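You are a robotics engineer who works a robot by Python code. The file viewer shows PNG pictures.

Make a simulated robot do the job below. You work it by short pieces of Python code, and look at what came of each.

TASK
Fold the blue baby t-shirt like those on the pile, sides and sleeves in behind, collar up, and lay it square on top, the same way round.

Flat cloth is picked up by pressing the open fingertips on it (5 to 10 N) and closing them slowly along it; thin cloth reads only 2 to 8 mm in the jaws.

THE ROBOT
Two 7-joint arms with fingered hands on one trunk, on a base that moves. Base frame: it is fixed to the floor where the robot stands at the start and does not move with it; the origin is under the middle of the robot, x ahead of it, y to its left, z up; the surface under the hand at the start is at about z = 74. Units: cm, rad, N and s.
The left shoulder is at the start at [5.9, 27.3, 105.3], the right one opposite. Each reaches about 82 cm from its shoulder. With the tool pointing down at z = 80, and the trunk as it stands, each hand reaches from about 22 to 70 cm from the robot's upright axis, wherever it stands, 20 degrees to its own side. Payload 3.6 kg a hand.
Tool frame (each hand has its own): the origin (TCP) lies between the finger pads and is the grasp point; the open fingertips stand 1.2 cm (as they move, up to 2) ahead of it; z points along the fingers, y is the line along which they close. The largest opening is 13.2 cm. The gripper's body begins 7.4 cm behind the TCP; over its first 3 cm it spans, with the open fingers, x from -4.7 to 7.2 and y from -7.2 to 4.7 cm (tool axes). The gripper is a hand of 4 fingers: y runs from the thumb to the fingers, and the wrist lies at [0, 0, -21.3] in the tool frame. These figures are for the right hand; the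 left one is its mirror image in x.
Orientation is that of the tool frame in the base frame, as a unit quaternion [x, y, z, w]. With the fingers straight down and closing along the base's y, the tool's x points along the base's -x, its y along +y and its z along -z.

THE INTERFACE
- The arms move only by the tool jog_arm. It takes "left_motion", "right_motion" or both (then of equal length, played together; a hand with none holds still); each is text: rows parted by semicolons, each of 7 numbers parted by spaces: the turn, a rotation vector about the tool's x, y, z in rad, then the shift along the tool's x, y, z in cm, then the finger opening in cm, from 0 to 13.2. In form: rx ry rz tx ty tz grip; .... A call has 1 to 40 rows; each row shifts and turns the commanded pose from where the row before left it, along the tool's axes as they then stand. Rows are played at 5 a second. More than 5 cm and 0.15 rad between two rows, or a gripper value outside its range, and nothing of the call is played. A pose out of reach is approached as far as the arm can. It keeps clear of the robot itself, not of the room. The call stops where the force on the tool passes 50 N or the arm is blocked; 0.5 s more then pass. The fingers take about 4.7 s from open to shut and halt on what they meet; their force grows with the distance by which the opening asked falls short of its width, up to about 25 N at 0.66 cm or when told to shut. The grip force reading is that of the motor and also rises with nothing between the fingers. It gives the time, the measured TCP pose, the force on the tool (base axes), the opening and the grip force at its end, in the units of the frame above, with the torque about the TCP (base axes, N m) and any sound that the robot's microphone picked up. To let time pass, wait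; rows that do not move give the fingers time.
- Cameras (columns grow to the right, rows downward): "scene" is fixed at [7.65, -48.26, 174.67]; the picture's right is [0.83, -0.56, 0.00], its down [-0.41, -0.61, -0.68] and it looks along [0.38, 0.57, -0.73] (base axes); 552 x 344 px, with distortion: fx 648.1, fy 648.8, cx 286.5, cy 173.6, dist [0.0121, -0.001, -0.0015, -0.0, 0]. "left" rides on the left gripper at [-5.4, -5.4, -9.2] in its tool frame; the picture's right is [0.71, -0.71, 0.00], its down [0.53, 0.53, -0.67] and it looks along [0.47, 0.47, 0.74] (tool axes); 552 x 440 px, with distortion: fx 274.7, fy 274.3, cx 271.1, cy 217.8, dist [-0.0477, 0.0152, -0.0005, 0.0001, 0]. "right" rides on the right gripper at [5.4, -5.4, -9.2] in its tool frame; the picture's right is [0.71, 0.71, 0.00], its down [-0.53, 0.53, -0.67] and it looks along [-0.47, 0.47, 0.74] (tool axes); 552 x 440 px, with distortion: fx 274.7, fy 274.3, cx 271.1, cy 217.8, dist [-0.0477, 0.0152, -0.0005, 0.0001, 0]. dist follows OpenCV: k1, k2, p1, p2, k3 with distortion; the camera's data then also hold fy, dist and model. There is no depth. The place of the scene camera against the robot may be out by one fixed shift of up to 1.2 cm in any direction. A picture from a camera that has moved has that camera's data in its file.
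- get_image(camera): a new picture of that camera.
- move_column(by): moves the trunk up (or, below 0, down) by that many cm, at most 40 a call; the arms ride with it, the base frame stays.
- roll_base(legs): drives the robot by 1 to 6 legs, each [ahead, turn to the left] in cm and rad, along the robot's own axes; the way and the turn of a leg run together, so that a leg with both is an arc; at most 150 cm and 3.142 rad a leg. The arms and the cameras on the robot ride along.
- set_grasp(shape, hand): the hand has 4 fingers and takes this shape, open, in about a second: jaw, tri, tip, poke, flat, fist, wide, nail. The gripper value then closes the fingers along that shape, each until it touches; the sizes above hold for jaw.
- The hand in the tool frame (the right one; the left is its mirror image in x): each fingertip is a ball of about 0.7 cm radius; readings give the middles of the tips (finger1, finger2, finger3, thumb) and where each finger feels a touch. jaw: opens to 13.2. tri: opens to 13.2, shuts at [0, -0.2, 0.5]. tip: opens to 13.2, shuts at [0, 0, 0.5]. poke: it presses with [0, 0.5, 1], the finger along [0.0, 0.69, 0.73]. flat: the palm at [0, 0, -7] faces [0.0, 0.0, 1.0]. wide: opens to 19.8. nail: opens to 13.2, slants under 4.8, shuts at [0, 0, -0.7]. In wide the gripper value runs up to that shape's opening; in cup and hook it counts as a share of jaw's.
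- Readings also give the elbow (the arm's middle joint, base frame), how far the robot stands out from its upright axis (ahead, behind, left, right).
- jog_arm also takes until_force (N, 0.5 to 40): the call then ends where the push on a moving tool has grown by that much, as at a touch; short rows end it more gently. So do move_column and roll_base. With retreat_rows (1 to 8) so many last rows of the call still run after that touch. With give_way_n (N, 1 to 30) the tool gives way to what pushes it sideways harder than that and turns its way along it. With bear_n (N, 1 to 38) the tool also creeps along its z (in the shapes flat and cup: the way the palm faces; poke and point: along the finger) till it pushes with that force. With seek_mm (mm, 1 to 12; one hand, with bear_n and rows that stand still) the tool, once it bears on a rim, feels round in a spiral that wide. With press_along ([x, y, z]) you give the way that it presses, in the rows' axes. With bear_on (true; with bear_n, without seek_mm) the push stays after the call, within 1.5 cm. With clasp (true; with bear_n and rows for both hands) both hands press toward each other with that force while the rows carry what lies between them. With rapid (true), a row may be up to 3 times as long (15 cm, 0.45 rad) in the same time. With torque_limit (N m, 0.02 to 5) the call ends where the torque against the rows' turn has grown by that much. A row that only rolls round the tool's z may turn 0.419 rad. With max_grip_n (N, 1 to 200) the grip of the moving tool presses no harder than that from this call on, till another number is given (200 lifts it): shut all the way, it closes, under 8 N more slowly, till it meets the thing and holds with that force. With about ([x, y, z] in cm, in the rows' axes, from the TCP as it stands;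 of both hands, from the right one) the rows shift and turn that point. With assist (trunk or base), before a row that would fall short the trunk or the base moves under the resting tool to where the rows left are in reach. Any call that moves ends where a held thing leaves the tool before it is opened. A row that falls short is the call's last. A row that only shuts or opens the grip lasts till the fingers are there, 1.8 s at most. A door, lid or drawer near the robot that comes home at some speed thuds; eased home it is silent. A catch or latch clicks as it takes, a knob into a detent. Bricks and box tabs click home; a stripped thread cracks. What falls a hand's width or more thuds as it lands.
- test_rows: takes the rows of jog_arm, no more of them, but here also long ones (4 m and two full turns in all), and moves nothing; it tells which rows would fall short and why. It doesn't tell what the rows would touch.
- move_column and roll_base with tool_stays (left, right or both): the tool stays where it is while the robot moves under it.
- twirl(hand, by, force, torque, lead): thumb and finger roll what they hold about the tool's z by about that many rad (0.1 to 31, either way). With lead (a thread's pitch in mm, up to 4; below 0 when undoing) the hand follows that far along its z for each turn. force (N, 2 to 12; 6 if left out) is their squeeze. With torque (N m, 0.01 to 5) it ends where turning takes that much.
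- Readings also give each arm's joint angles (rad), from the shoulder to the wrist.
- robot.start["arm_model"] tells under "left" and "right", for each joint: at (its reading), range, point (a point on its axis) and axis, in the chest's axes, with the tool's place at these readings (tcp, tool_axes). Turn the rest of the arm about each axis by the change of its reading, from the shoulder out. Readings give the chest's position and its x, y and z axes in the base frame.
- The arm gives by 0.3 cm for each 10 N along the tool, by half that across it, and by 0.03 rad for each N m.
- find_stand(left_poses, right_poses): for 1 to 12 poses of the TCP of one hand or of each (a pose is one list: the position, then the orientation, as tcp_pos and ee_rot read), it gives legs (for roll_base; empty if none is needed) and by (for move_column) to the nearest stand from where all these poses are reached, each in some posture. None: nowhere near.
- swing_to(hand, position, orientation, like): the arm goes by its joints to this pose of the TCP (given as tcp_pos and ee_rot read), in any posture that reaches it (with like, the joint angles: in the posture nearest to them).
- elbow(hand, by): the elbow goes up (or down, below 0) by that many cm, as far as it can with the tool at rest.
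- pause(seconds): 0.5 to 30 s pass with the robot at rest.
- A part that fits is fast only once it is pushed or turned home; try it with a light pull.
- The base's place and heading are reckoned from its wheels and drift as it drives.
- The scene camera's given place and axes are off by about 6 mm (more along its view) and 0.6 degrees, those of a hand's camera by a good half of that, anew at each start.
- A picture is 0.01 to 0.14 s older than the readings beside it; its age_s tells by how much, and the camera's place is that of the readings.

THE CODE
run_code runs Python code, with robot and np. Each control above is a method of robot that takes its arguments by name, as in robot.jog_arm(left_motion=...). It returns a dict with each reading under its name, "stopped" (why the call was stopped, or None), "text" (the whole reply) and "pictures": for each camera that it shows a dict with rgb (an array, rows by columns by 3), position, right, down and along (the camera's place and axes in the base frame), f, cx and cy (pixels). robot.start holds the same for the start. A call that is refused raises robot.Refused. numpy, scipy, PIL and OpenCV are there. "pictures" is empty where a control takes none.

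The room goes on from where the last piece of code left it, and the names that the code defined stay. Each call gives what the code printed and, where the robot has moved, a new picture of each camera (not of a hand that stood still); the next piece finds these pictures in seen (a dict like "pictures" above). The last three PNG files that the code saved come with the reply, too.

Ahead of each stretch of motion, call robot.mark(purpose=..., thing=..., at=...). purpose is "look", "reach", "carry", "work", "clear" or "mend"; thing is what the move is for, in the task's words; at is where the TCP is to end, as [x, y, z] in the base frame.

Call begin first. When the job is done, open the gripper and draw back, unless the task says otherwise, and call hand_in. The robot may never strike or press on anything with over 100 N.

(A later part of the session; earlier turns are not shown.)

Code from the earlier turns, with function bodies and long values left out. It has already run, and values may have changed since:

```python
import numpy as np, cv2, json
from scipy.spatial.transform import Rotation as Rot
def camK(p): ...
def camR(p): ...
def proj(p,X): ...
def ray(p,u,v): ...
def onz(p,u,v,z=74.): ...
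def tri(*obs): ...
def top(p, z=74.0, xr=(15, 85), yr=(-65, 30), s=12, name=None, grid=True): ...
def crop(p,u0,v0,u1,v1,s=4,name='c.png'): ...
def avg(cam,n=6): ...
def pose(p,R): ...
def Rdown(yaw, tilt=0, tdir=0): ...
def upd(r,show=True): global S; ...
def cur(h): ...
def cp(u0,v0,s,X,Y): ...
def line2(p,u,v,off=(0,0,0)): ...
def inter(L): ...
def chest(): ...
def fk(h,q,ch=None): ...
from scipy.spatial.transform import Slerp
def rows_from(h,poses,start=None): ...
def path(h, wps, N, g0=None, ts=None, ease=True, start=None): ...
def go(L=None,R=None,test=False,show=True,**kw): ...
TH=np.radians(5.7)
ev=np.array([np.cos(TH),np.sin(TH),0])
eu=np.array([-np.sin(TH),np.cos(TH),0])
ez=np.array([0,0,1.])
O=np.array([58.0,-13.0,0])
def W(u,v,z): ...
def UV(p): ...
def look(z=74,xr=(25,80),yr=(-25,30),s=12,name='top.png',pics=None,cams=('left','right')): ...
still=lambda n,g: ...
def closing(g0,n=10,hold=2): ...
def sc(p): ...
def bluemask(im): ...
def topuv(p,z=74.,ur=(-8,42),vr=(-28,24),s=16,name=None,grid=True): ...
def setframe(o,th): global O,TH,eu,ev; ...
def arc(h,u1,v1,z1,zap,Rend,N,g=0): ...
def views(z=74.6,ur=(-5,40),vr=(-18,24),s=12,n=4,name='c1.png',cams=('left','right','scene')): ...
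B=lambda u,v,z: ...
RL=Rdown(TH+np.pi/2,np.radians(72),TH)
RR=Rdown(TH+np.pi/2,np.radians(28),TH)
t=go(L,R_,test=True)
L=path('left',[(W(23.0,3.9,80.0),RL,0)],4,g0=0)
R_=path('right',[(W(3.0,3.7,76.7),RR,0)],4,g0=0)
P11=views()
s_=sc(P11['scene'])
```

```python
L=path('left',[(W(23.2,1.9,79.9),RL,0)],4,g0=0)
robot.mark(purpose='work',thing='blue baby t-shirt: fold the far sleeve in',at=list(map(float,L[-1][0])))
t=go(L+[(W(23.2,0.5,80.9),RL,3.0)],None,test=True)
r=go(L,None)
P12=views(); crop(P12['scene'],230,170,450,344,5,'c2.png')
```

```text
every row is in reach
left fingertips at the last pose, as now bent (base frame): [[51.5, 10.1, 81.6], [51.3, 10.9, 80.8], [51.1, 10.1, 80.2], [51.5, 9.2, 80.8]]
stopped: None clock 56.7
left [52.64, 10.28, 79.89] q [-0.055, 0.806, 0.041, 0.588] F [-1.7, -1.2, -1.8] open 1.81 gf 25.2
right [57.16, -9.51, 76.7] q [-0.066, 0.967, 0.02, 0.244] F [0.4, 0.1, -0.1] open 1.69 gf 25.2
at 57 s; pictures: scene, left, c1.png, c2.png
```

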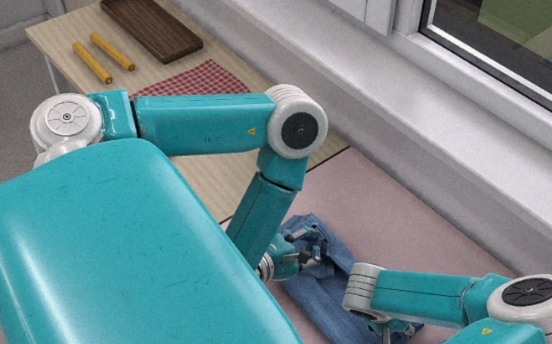

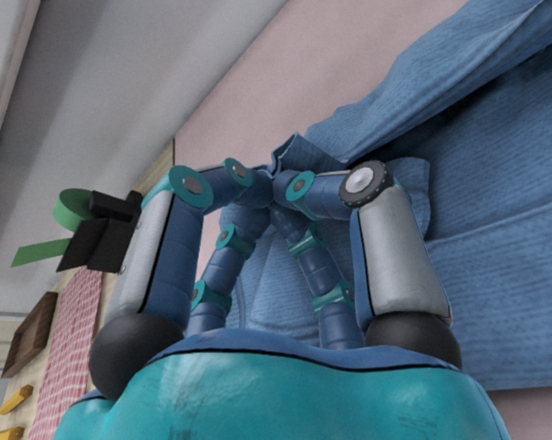

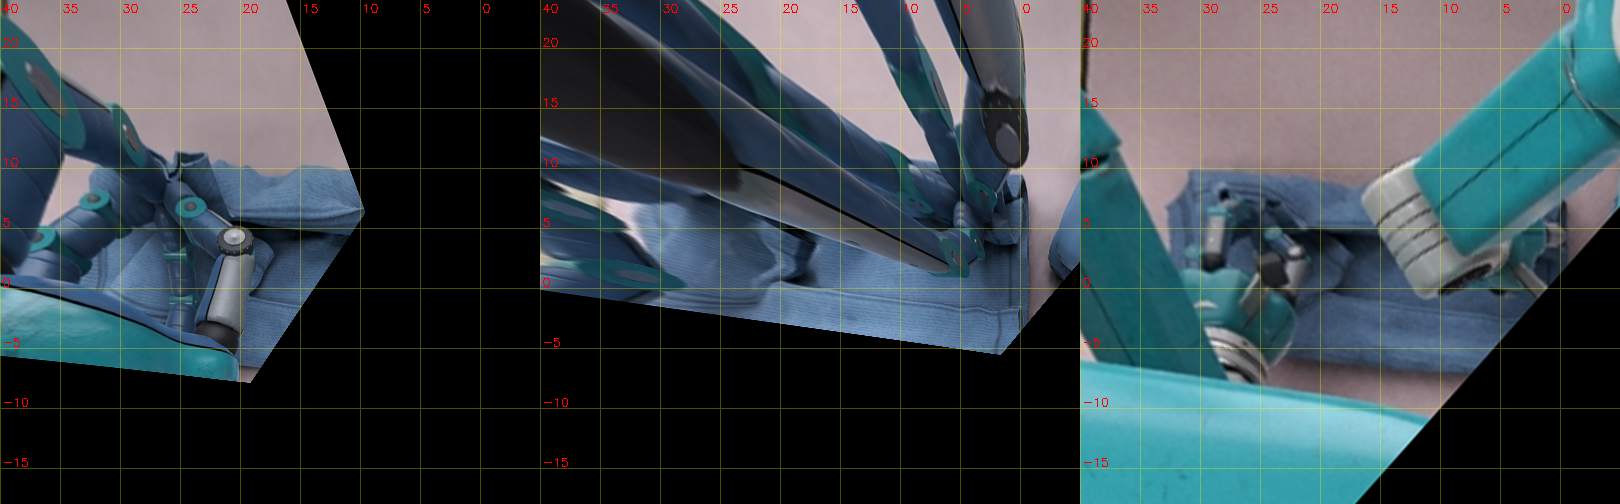

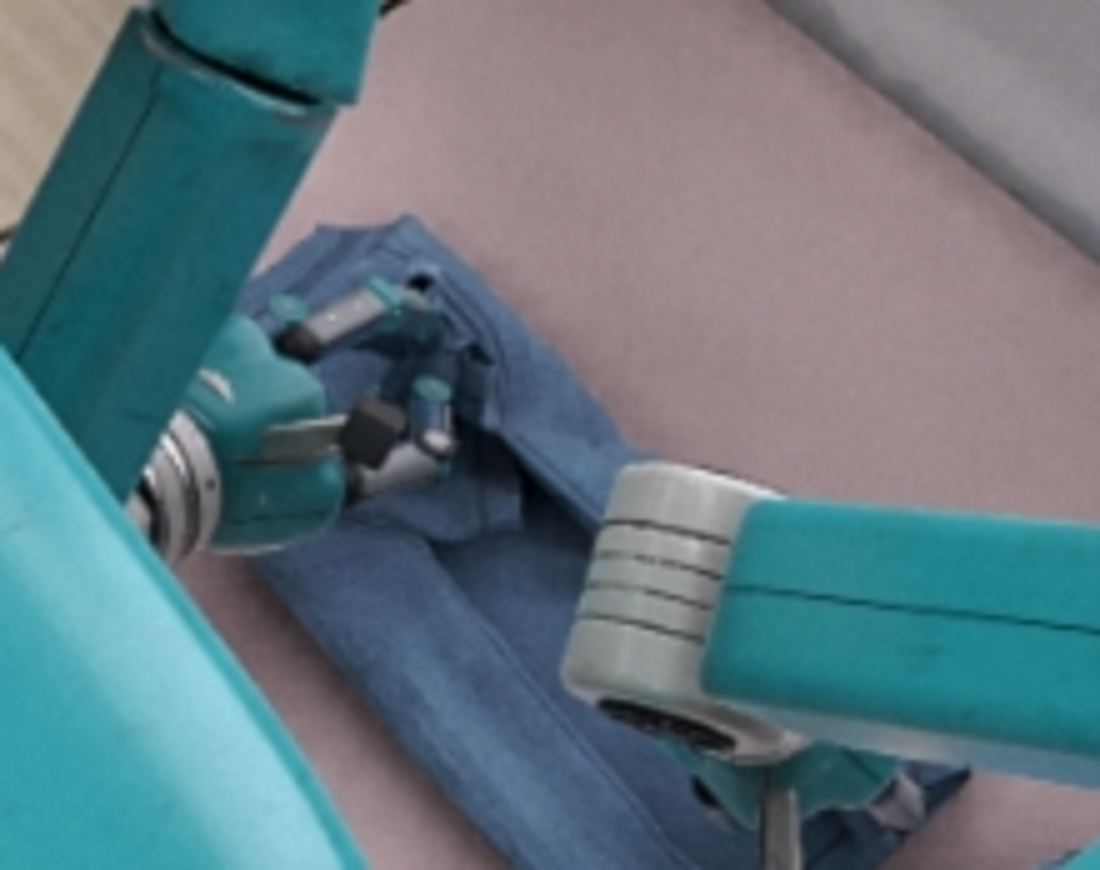

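```python
L=[(W(23.2,1.9,80.0),RL,1.5),(W(23.2,1.9,80.1),RL,2.1),(W(23.2,1.7,80.3),RL,2.6),(W(23.2,1.2,80.5),RL,3.0),(W(23.2,0.4,80.7),RL,3.0),(W(23.2,-0.4,80.8),RL,3.0)]
robot.mark(purpose='clear',thing='blue baby t-shirt: let the far sleeve go',at=list(map(float,L[-1][0])))
r=go(L,None)
P12=views(); crop(P12['scene'],230,170,450,344,5,'c2.png')
```

```text
stopped: None clock 58.4
left [50.33, 9.97, 80.87] q [-0.054, 0.806, 0.041, 0.588] F [-1.3, -1.4, -2.0] open 3.17 gf 0.0
right [57.16, -9.51, 76.7] q [-0.066, 0.967, 0.021, 0.244] F [0.1, 0.2, -0.2] open 1.69 gf 25.2
at 58 s; pictures: scene, left, c1.png, c2.png
```

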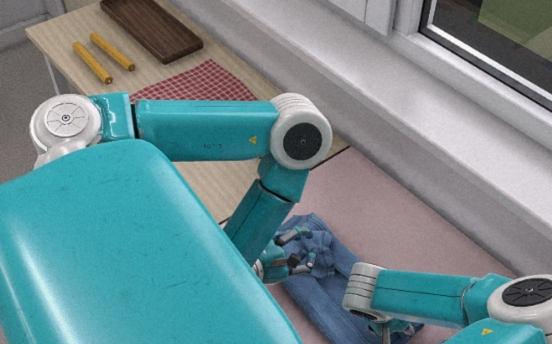

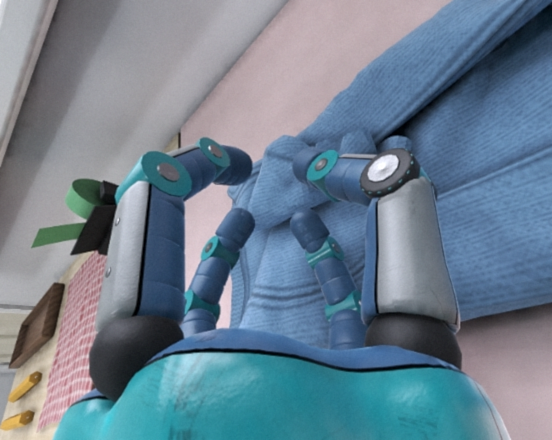

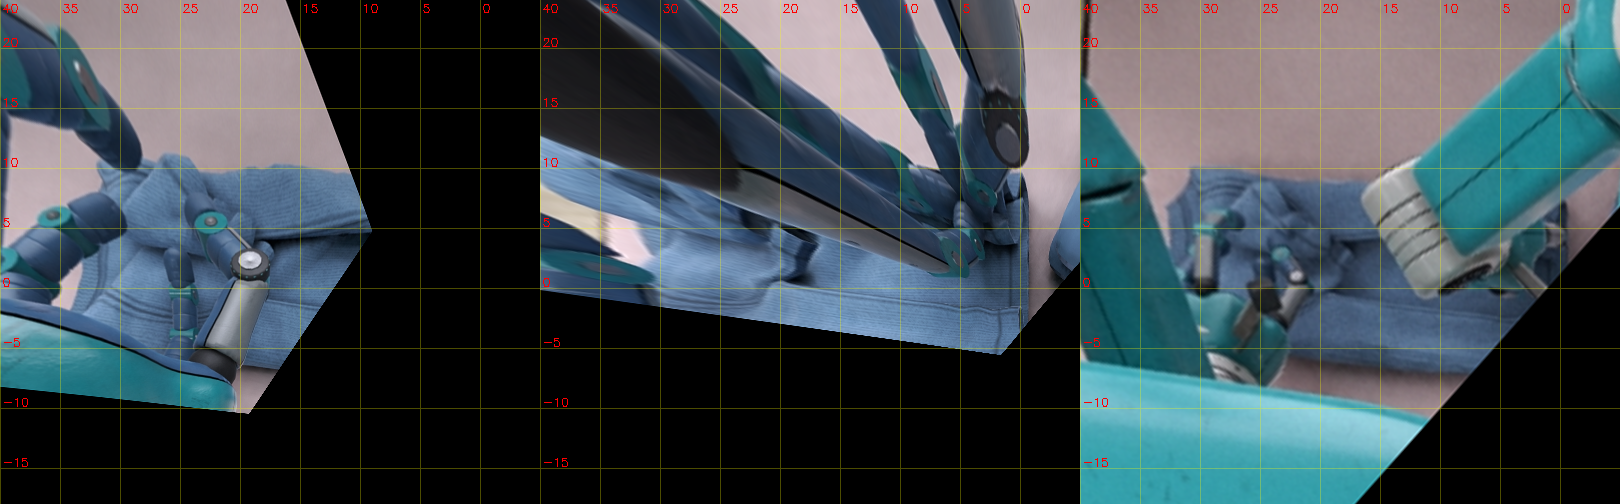

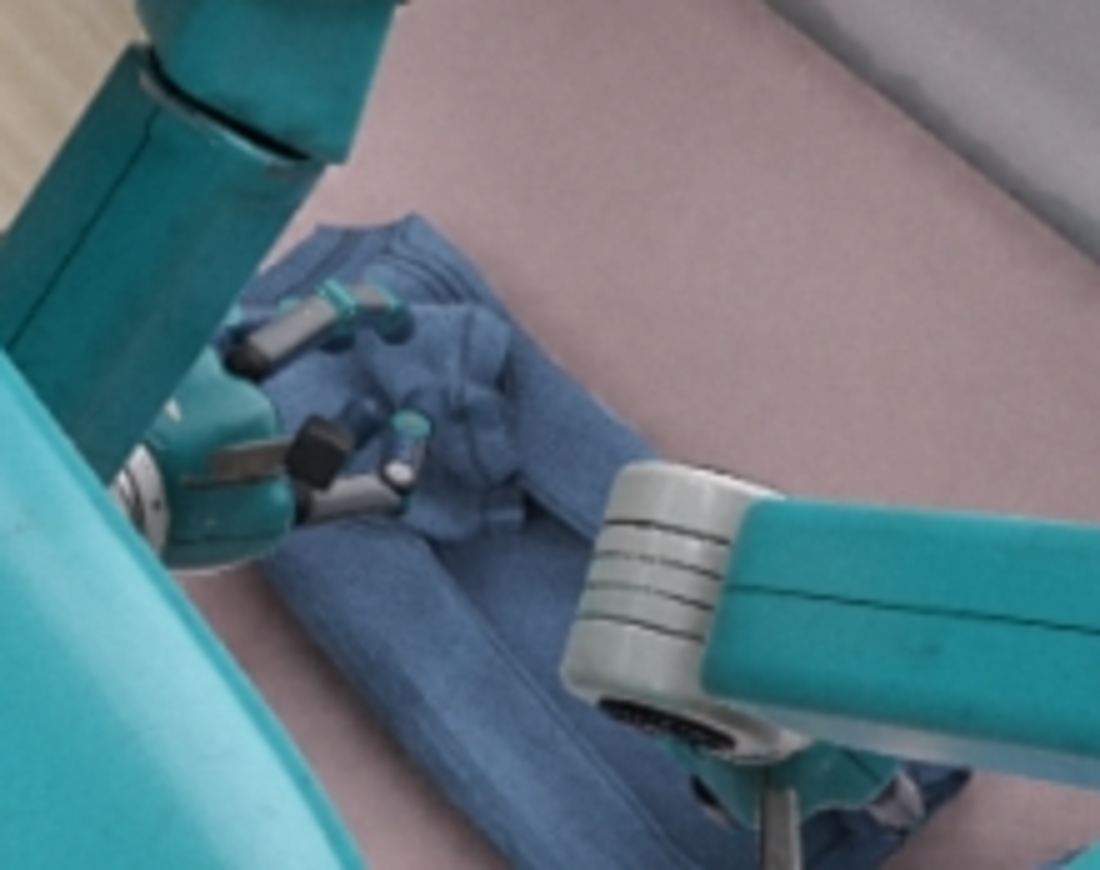

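```python
crop(P12['left'],210,90,430,290,4,'c1.png')
s_=sc(P12['scene'])
for nm,a,b in [('up',(505,320),(283,136)),('low',(520,465),(372,150)),('mid',(497,400),(345,135)),('bend',(378,365),(258,222))]:
    X,e=tri((s_,*cp(230,170,5,*a)),(P12['left'],*b)); print(nm,UV(X),np.round(e,2),[UV(onz(s_,*cp(230,170,5,*a),z)) for z in (76.5,77.5)])
```

```text
up [23.15  7.49 77.11] [0.02 0.02] [array([23.44,  7.83, 76.5 ]), array([22.93,  7.25, 77.5 ])]
low [19.32  4.7  73.88] [0.27 0.27] [array([18.29,  3.56, 76.5 ]), array([17.82,  3.03, 77.5 ])]
mid [19.94  3.96 77.57] [0.53 0.53] [array([20.96,  4.98, 76.5 ]), array([20.46,  4.44, 77.5 ])]
bend [23.86  0.36 80.2 ] [0.87 0.87] [array([25.1 ,  2.77, 76.5 ]), array([24.56,  2.24, 77.5 ])]
at 58 s; pictures: c1.png
```

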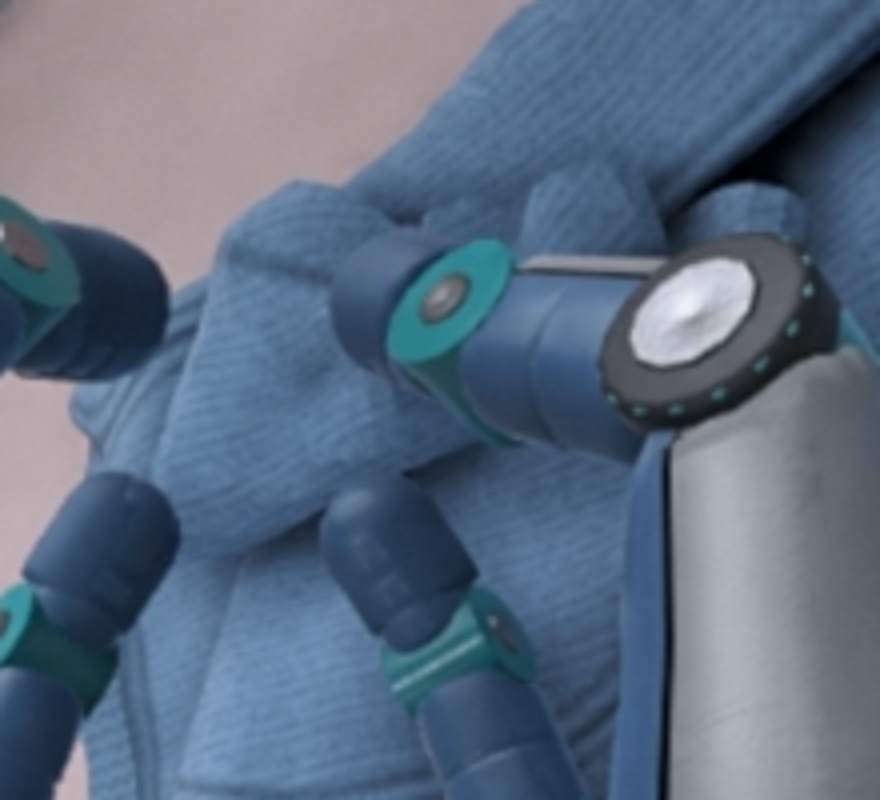

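```python
Rb=Rdown(TH+np.pi/2,np.radians(20),TH+np.pi)
offb=Rb@np.array([-2.15,0,0.5])
Bb=lambda u,v,z: W(u,v,z)-offb
L1=path('left',[(W(22.4,3.0,81.3),Rdown(TH+np.pi/2,np.radians(25),TH),3.0),(Bb(21.4,7.9,78.6),Rb,3.0)],15,g0=3.0,ts=[0,.5,1])
L2=path('left',[(Bb(21.4,7.4,76.85),Rb,3.0),(Bb(21.6,5.0,76.7),Rb,3.0),(Bb(22.2,0.5,76.7),Rb,3.0)],9,g0=3.0,start=L1[-1][:2])
t=go(L1+L2,None,test=True)
if 'every row' in t['text']:
    robot.mark(purpose='work',thing='blue baby t-shirt: stroke the far sleeve flat',at=list(map(float,L2[-1][0])))
    r=go(L1+L2,None)
    P13=views(); crop(P13['scene'],230,170,450,344,5,'c2.png')
```

```text
every row is in reach
left fingertips at the last pose, as now bent (base frame): [[51.3, 9.1, 76.7], [49.1, 11.0, 77.4], [47.3, 8.6, 78.2], [49.7, 6.7, 77.4]]
stopped: None clock 63.7
left [49.57, 8.84, 77.9] q [-0.068, 0.982, -0.015, -0.174] F [1.5, -0.1, 0.7] open 3.15 gf 0.1
right [57.17, -9.51, 76.69] q [-0.066, 0.967, 0.02, 0.244] F [0.0, 0.1, -0.1] open 1.69 gf 24.5
at 64 s; pictures: scene, left, c1.png, c2.png
```

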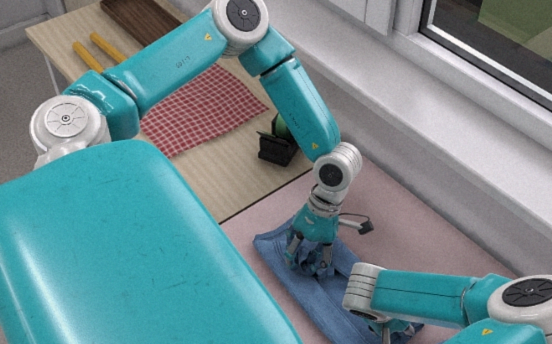

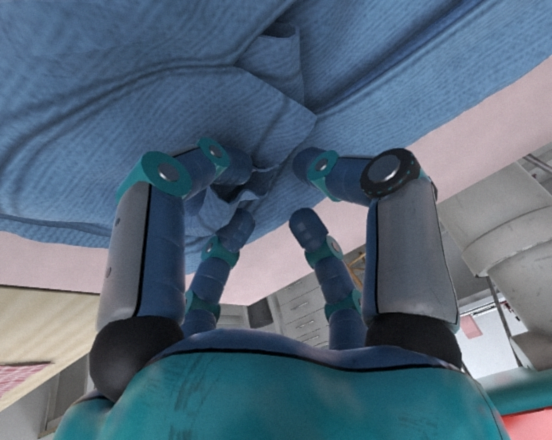

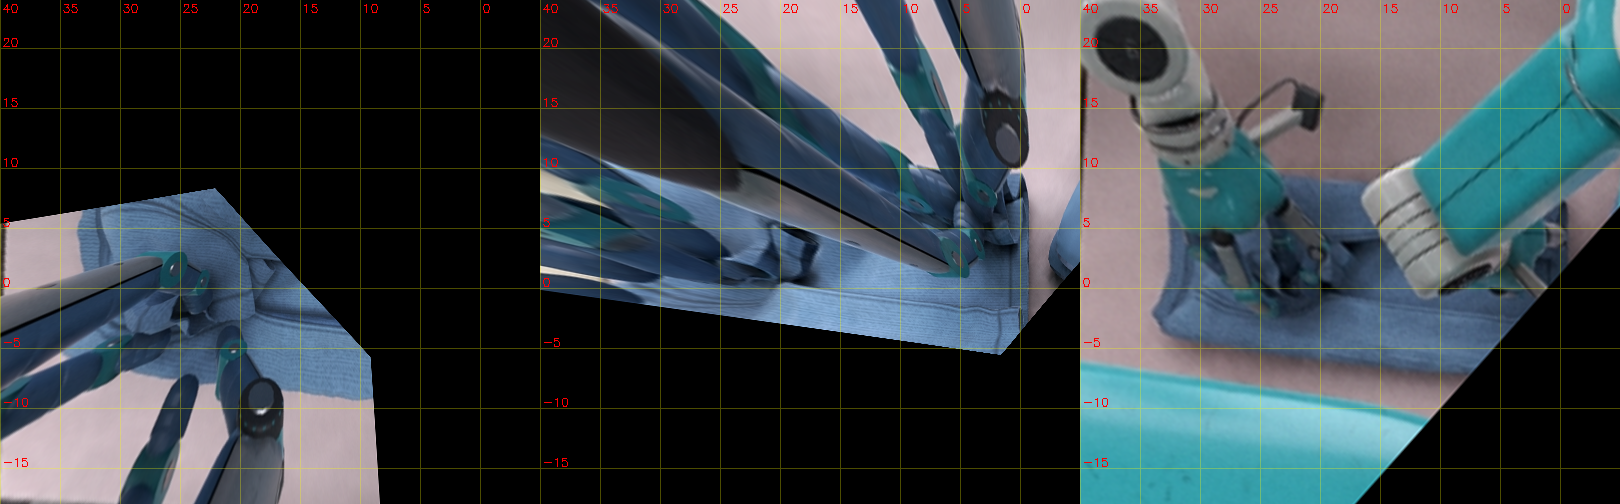

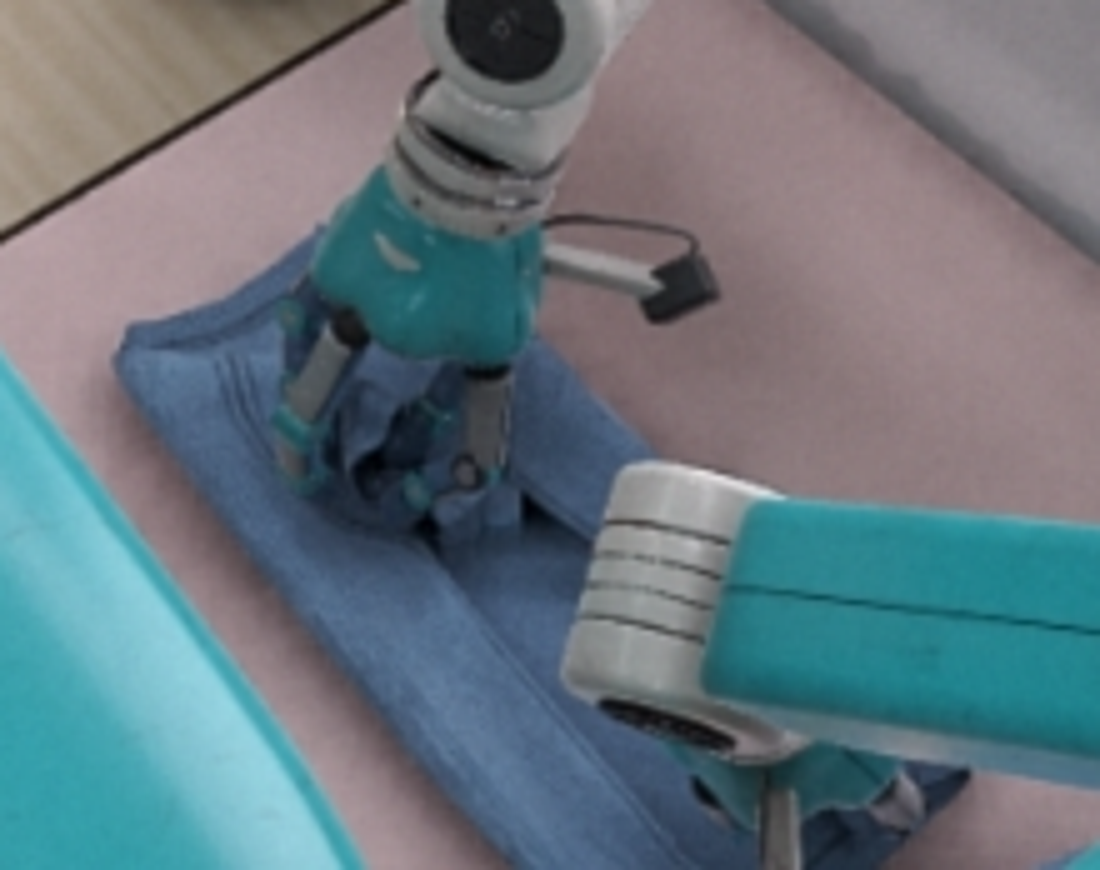

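```python
L=path('left',[(Bb(22.3,-1.3,77.3),Rb,3.0),(Bb(22.4,-3.2,77.3),Rb,3.0),(Bb(22.4,-5.6,76.9),Rb,3.0),(Bb(21.0,-7.5,78.0),Rb,3.0),(Bb(16.0,-6.0,82.0),Rb,3.0)],14,g0=3.0)
Rm2=Rdown(TH+np.pi/2,np.radians(12),TH)
p,_=cur('right')
R_=[(p,RR,0.0)]*5+path('right',[(W(3.0,3.5,76.9),RR,2.4),(W(3.0,3.0,77.3),Rm2,3.0)],9,g0=1.2,ts=[0,.5,1],ease=False)
t=go(L,R_,test=True)
if 'every row' in t['text']:
    robot.mark(purpose='clear',thing='blue baby t-shirt: stroke off the far sleeve and let go',at=list(map(float,L[-1][0])))
    r=go(L,R_)
    P14=views(); crop(P14['scene'],230,170,450,344,5,'c2.png')
```

```text
every row is in reach
left fingertips at the last pose, as now bent (base frame): [[45.7, 2.1, 82.0], [43.4, 4.0, 82.7], [41.7, 1.6, 83.4], [44.0, -0.4, 82.7]]
right fingertips at the last pose, as now bent (base frame): [[55.7, -9.6, 77.0], [56.4, -8.7, 77.2], [57.2, -9.4, 77.3], [56.6, -10.3, 77.2]]
stopped: None clock 67.1
left [43.9, 1.81, 83.16] q [-0.064, 0.983, -0.01, -0.172] F [1.1, -0.4, 0.7] open 3.15 gf 0.1
right [56.45, -9.53, 77.3] q [-0.068, 0.992, 0.006, 0.104] F [0.0, 0.1, -0.4] open 2.91 gf 0.0
at 68 s; pictures: scene, right, left, c1.png, c2.png
```

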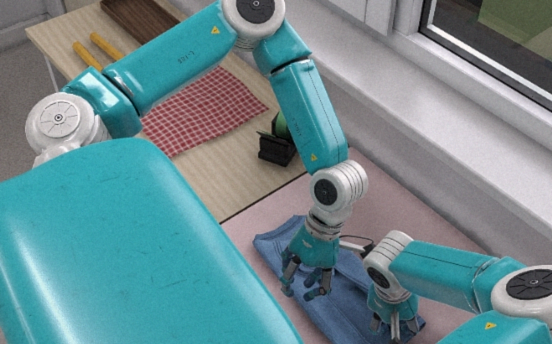

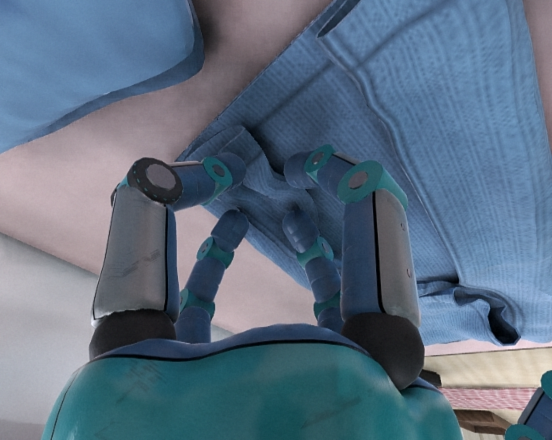

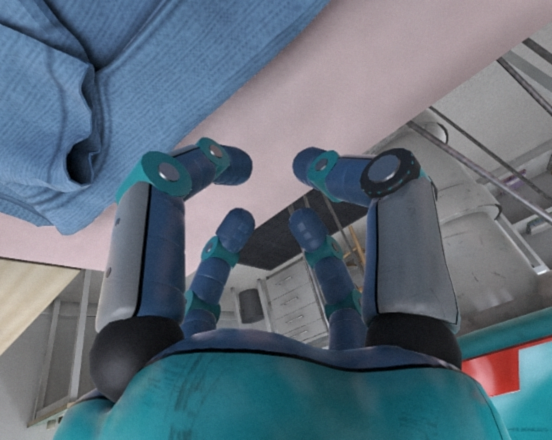

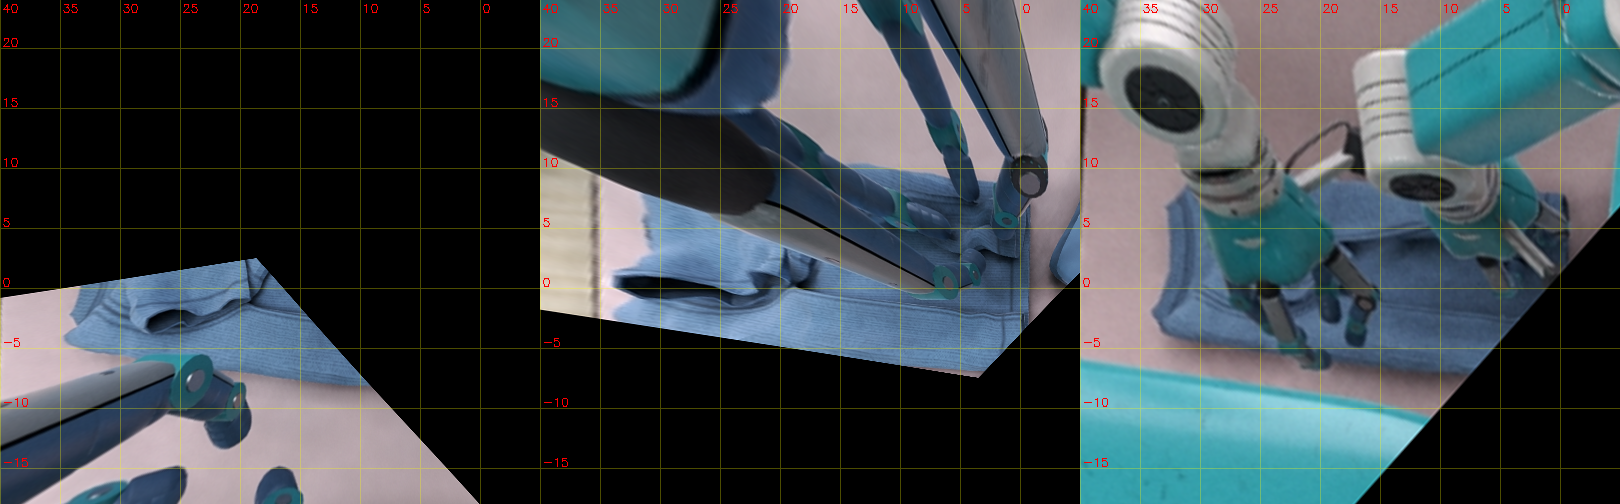

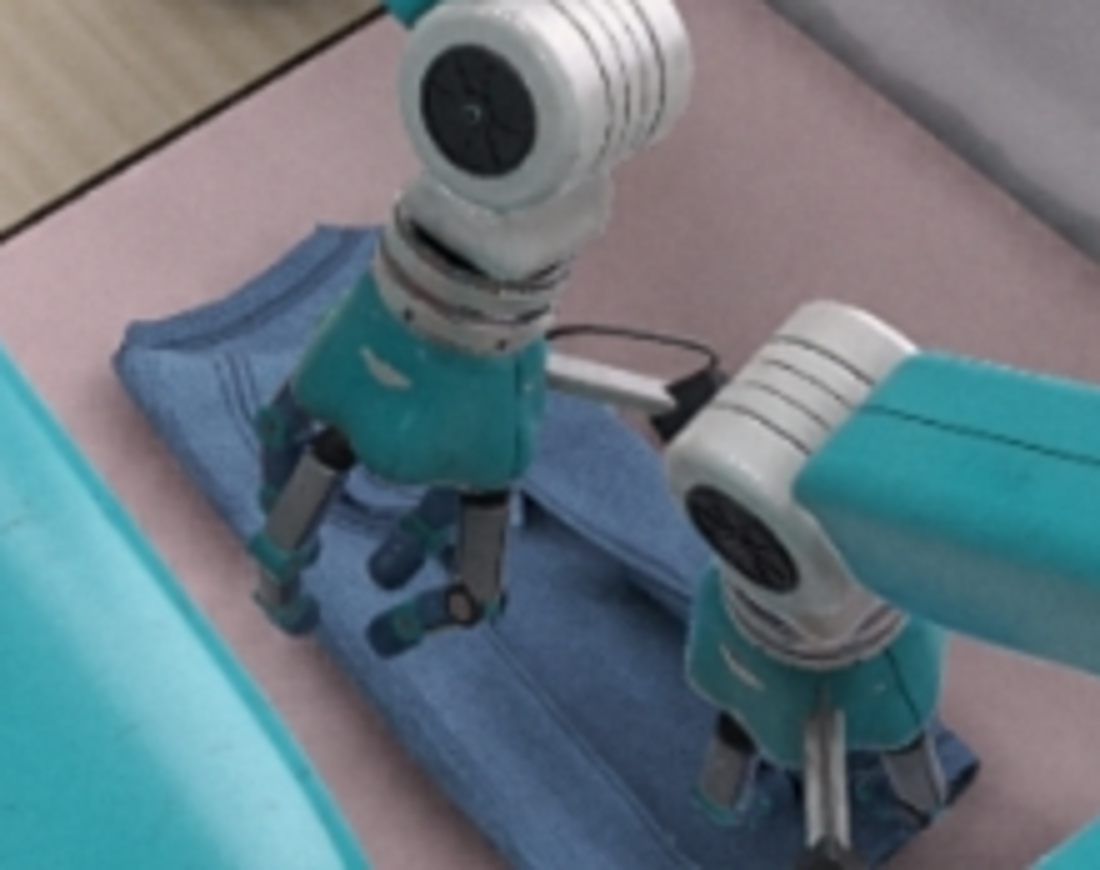

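```python
crop(P14['right'],150,80,400,330,4,'c1.png')
crop(P14['right'],390,250,552,380,6,'c2.png')
def hp(h,u,v,z,out=0,fl=0,yaw=np.pi/4,dth=0):
    # X-pattern poses: out = wrist leaning away from the other hand, fl = fingers leaning toward -u
    sg=1 if h=='left' else -1
    R=Rdown(TH+dth+np.pi/2+sg*yaw)
    e_v=np.array([np.cos(TH+dth),np.sin(TH+dth),0]); e_u=np.array([-e_v[1],e_v[0],0])
    R=Rot.from_rotvec(e_u*sg*out).as_matrix()@R
    R=Rot.from_rotvec(-e_v*fl).as_matrix()@R
    return W(u,v,z),R
for h in ['left','right']:
    p,R=hp(h,2,5,76,0.1,0.3); cam=np.array([-5.4 if h=='left' else 5.4,-5.4,0]); print(h,'z',R[:,2]@eu,R[:,2]@ev,'cam',(R@cam)@eu,(R@cam)@ev)
```

```text
left z -0.29404383655185584 -0.09983341664682813 cam -0.22530554168385358 7.598601279831085
right z -0.2940438365518558 0.09983341664682815 cam -0.22530554168385578 -7.598601279831085
at 68 s; pictures: c1.png, c2.png
```

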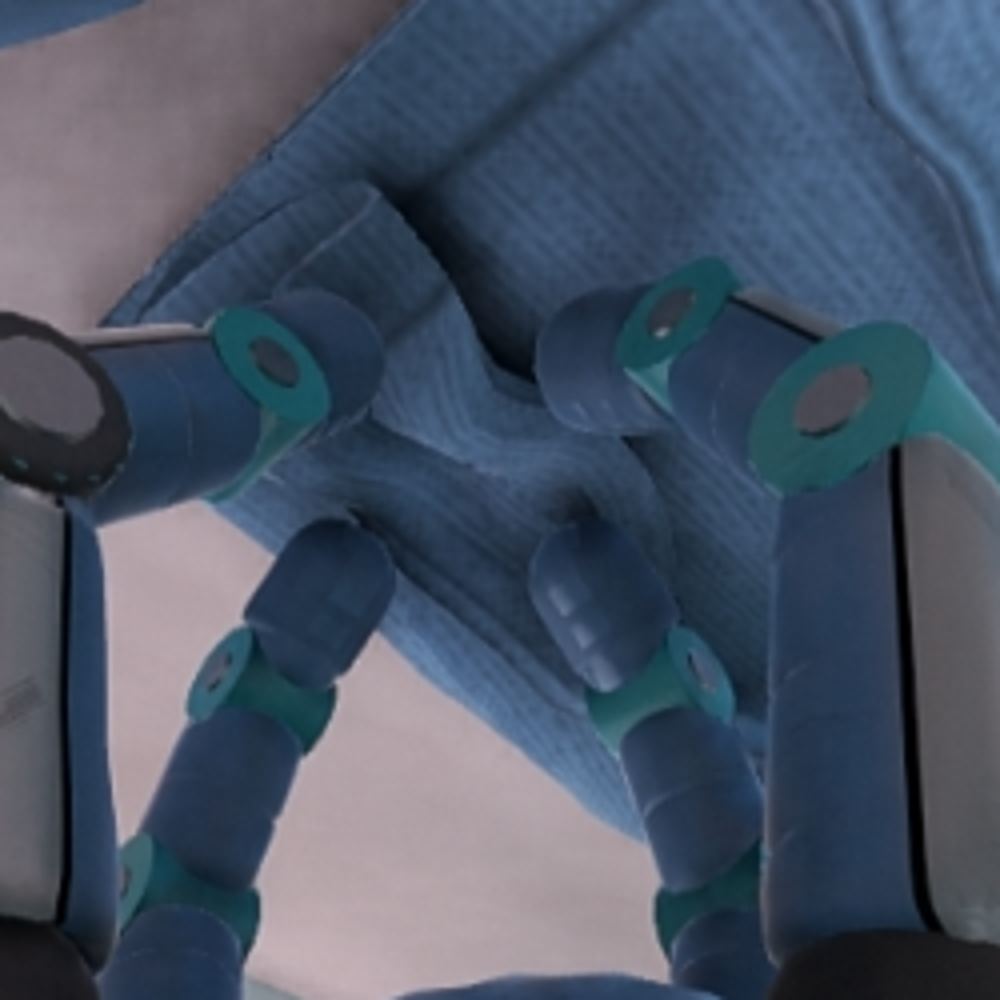

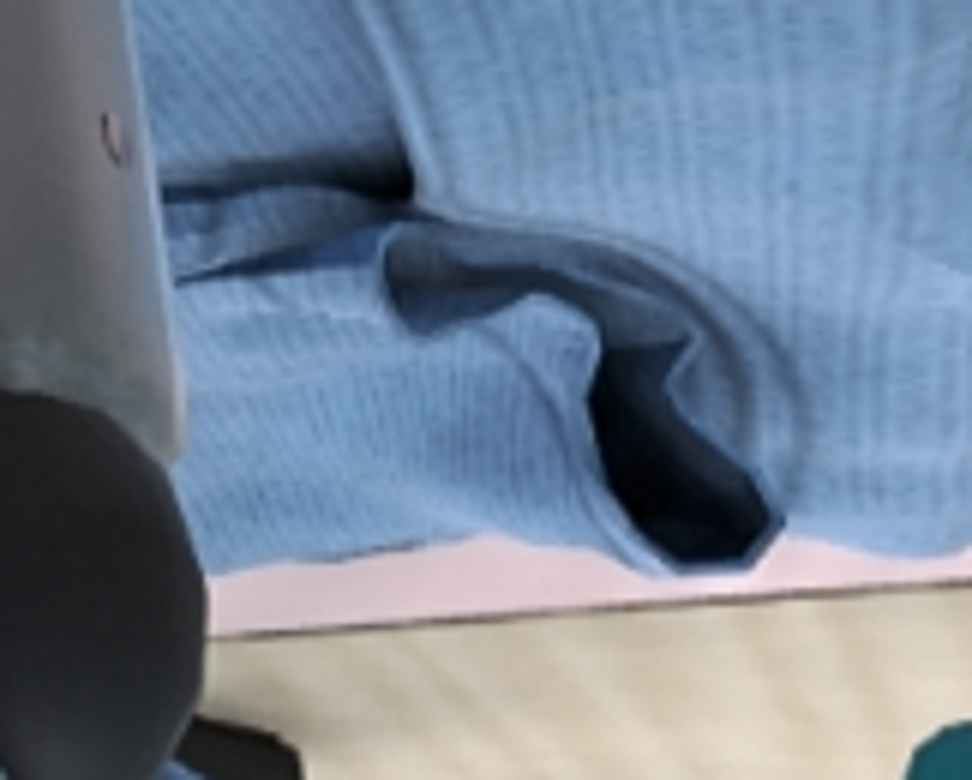

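```python
Rs=Rdown(TH+np.pi/2,np.radians(14),TH+np.pi); offs=Rs@np.array([-2.15,0,0.5]); Bs=lambda u,v,z: W(u,v,z)-offs
out=np.radians(7)
pRh,RRh=hp('right',1.6,-5.3,78.8,out); pLh,RLh=hp('left',1.6,5.1,78.8,out)
Ra=path('right',[(Bs(4.0,6.4,76.9),Rs,3.0)],5,g0=3.0)
Rb_=path('right',[(Bs(4.0,5.8,75.85),Rs,3.0),(Bs(4.0,3.5,75.7),Rs,3.0),(Bs(4.0,0.3,75.8),Rs,3.0)],7,g0=3.0,start=Ra[-1][:2])
Rc=path('right',[(W(3.2,-3.6,78.5),Slerp([0,1],Rot.from_matrix([Rs,RRh]))([.4]).as_matrix()[0],3.0),(pRh,RRh,3.0)],14,g0=3.0,start=Rb_[-1][:2],ts=[0,.35,1])
R_=Ra+Rb_+Rc
pm,Rm_=hp('left',17,3,84,np.radians(12))
L=path('left',[(pm,Rm_,3.0),(W(8,5.5,81.5),RLh,3.0),(pLh,RLh,3.0)],len(R_),g0=3.0,ts=[0,.5,.78,1])
t=go(L,R_,test=True)
# a rough check of the gap between the hands
def segs(h,p,R):
    cam=np.array([-5.4 if h=='left' else 5.4,-5.4,-9.2])
    pts=[(p+R@np.array([0,0,-z]),r) for z,r in [(9,4.7),(12,4.5),(16,3.7),(21.3,5.0)]]+[(p+R@cam,2.2)]
    pts+=[(p+R@np.array([a,b,-2.6]),1.1) for a,b in [(5,0),(-5,0),(0,5),(0,-5)]]
    return pts
def gap(l,r): return min(np.linalg.norm(a-b)-ra-rb for a,ra in segs('left',*l[:2]) for b,rb in segs('right',*r[:2]))
print(np.array([gap(a,b) for a,b in zip(L,R_)]))
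```

```text
every row is in reach
left fingertips at the last pose, as now bent (base frame): [[59.9, -8.9, 78.1], [56.9, -9.3, 78.4], [57.4, -12.3, 78.4], [60.4, -11.9, 78.1]]
right fingertips at the last pose, as now bent (base frame): [[46.9, -10.8, 78.1], [49.9, -10.3, 78.4], [50.3, -13.4, 78.5], [47.3, -13.7, 78.1]]
[1.01 1.29 1.76 2.26 2.64 2.95 3.46 3.72 3.17 3.36 3.94 3.86 3.9  3.41
 2.33 1.27 0.73 0.76 1.2  1.83 1.82 1.64 1.61 1.67 1.75 1.82]
at 68 s; pictures: scene
```

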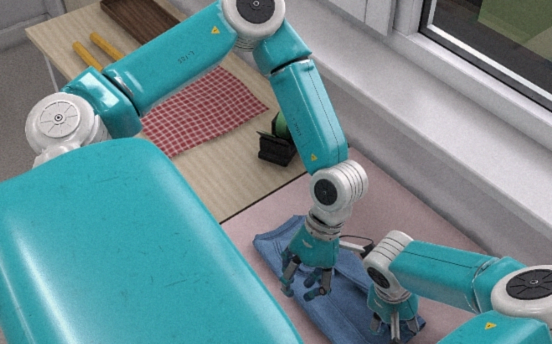

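```python
Rc=path('right',[(W(3.2,-3.6,78.5),Slerp([0,1],Rot.from_matrix([Rs,RRh]))([.5]).as_matrix()[0],3.0),(pRh,RRh,3.0)],11,g0=3.0,start=Rb_[-1][:2],ts=[0,.45,1])
R_=Ra+Rb_+Rc; R_+= [R_[-1]]*4
pm,Rm_=hp('left',18.5,2,84,np.radians(14))
L=path('left',[(pm,Rm_,3.0),(W(16,6,83.5),Rm_,3.0),(W(8,6,81.5),RLh,3.0),(pLh,RLh,3.0)],len(R_),g0=3.0,ts=[0,.42,.66,.85,1])
print(np.array([gap(a,b) for a,b in zip(L,R_)]))
t=go(L,R_,test=True)
if 'every row' in t['text']:
    robot.mark(purpose='reach',thing='blue baby t-shirt: both corners of the hem',at=list(map(float,pLh)))
    r=go(L,R_)
    P15=views(ur=(-8,37),vr=(-15,18)); crop(P15['scene'],230,170,450,344,5,'c2.png')
```

```text
[1.09 1.49 2.08 2.74 3.3  3.82 4.54 4.76 4.47 4.83 5.24 5.18 5.12 4.94
 4.95 5.16 5.41 5.02 4.39 3.94 3.54 3.48 3.7  2.98 2.34 1.97 1.82]
every row is in reach
left fingertips at the last pose, as now bent (base frame): [[59.9, -8.9, 78.1], [56.9, -9.2, 78.5], [57.4, -12.2, 78.4], [60.4, -11.9, 78.1]]
right fingertips at the last pose, as now bent (base frame): [[46.9, -10.8, 78.1], [49.8, -10.3, 78.4], [50.3, -13.4, 78.5], [47.3, -13.8, 78.1]]
stopped: None clock 73.2
left [58.77, -10.51, 78.75] q [-0.446, 0.893, 0.02, -0.063] F [0.6, 0.1, 0.2] open 3.15 gf 0.0
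right [48.44, -12.13, 78.74] q [0.319, 0.946, 0.028, 0.053] F [0.1, 0.1, -0.1] open 2.93 gf 0.0
at 73 s; pictures: scene, right, left, c1.png, c2.png
```

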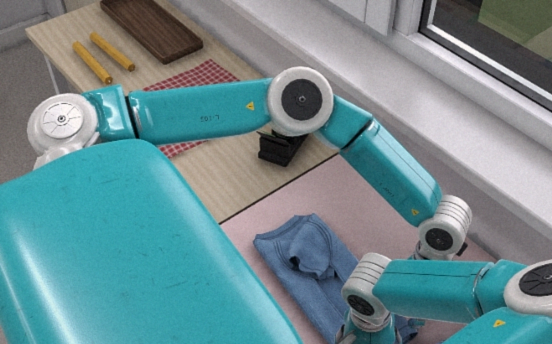

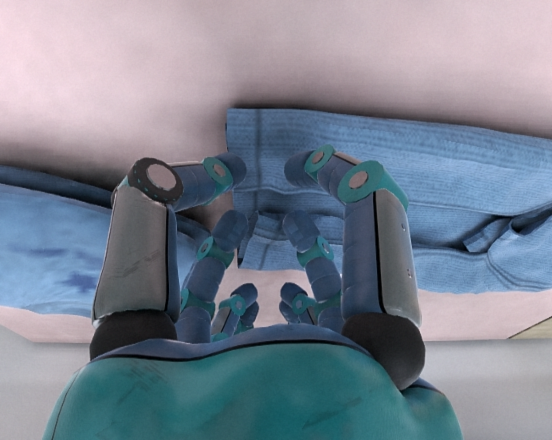

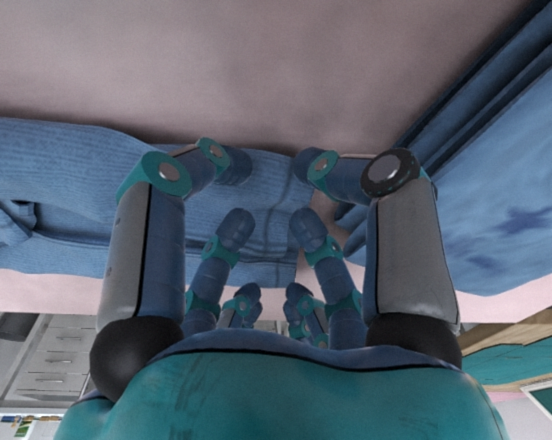

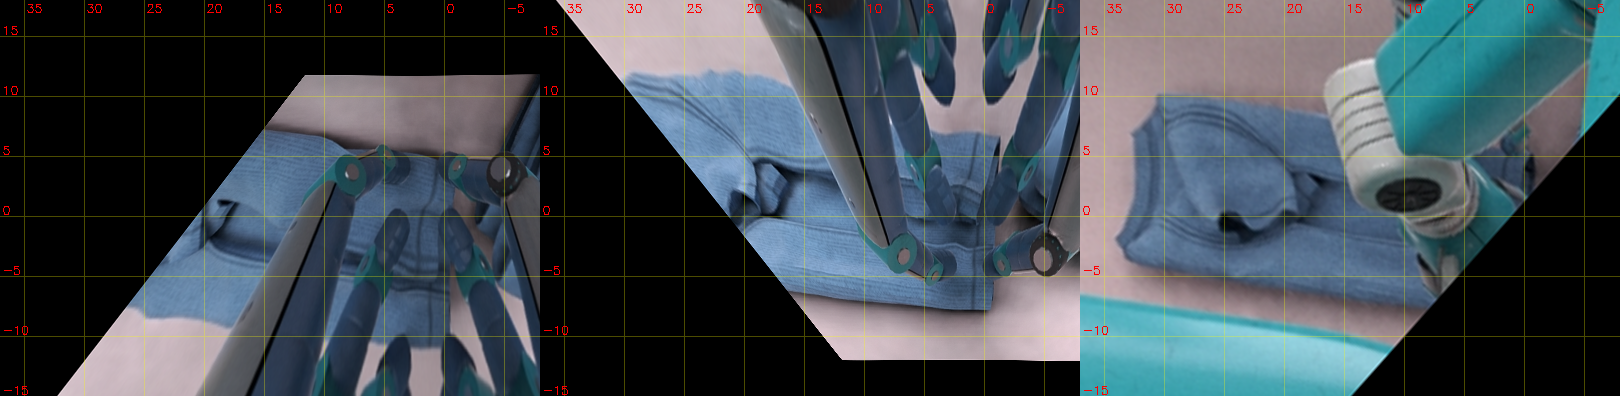

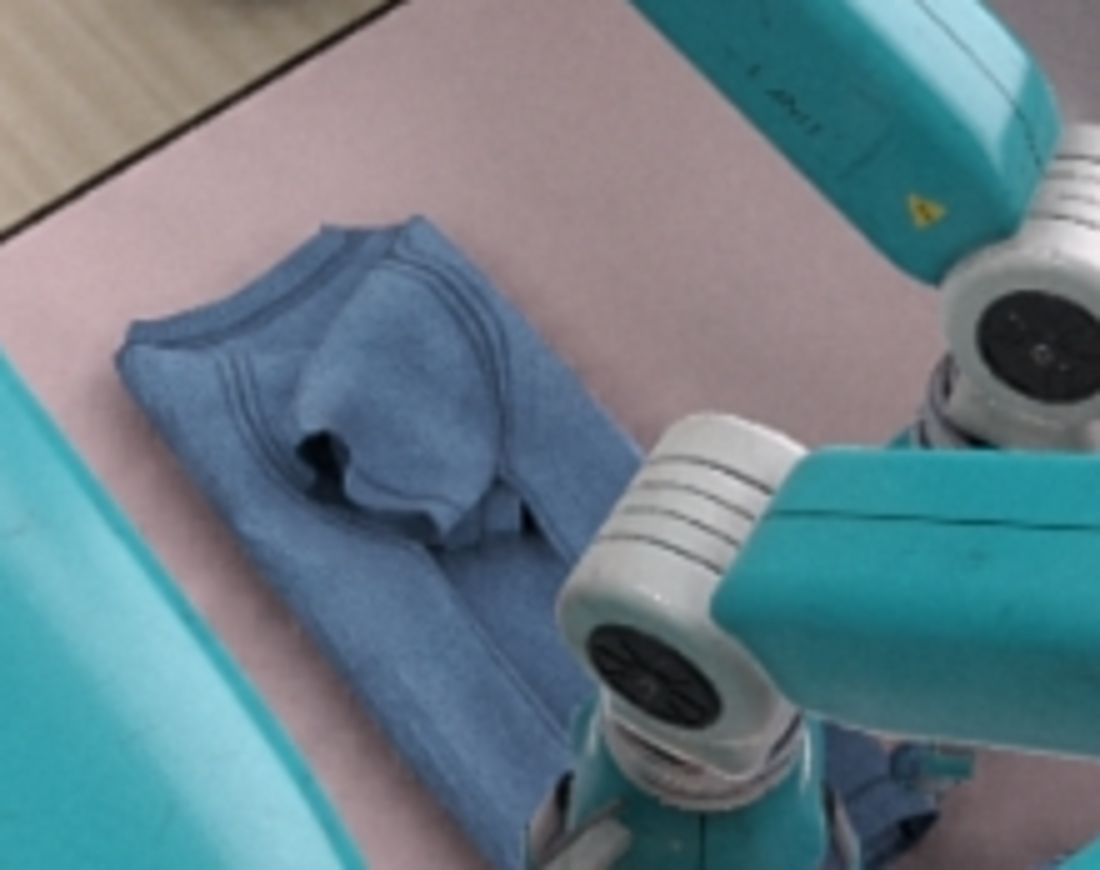

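```python
pL=W(2.1,4.0,76.8); pR=W(2.2,-6.0,76.8)
setframe(W(-0.7,-1.0,0),TH-np.radians(5.0)); print(O,np.degrees(TH),UV(pL),UV(pR))
RL=cur('left')[1]; RR=cur('right')[1]
L=path('left',[(pL,RLh,3.0)],3,g0=3.0); R_=path('right',[(pR,RRh,3.0)],3,g0=3.0)
print(gap(L[-1],R_[-1]))
t=go(L,R_,test=True)
if 'every row' in t['text']:
    robot.mark(purpose='reach',thing='blue baby t-shirt: both corners of the hem',at=list(map(float,pL-ez)))
    r=go(L,R_)
    r=go(still(6,3.0),still(6,3.0),bear_n=7)
    P16=views(ur=(-8,37),vr=(-15,18))
```

```text
[ 53.03 -13.79   0.  ] 2.9 [ 3.23  4.74 76.8 ] [ 2.45 -5.23 76.8 ]
1.4167421649811112
every row is in reach
left fingertips at the last pose, as now bent (base frame): [[58.8, -8.7, 76.1], [55.8, -9.0, 76.5], [56.3, -12.0, 76.5], [59.3, -11.7, 76.1]]
right fingertips at the last pose, as now bent (base frame): [[46.0, -10.3, 76.1], [49.1, -9.8, 76.4], [49.5, -12.9, 76.5], [46.5, -13.3, 76.1]]
stopped: None clock 74.3
left [57.56, -10.31, 76.75] q [-0.446, 0.893, 0.018, -0.057] F [0.8, 0.3, 0.2] open 3.15 gf 0.0
right [47.73, -11.64, 76.87] q [0.319, 0.946, 0.027, 0.057] F [0.1, 0.0, 0.0] open 2.93 gf 0.1
stopped: None clock 76.0
left [57.52, -10.43, 75.68] q [-0.446, 0.893, 0.017, -0.056] F [0.8, 1.1, 10.2] open 3.02 gf 0.1
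right [47.8, -11.58, 75.78] q [0.317, 0.946, 0.026, 0.057] F [0.1, -0.5, 4.2] open 3.08 gf 0.0
at 76 s; pictures: scene, right, left, c1.png
```

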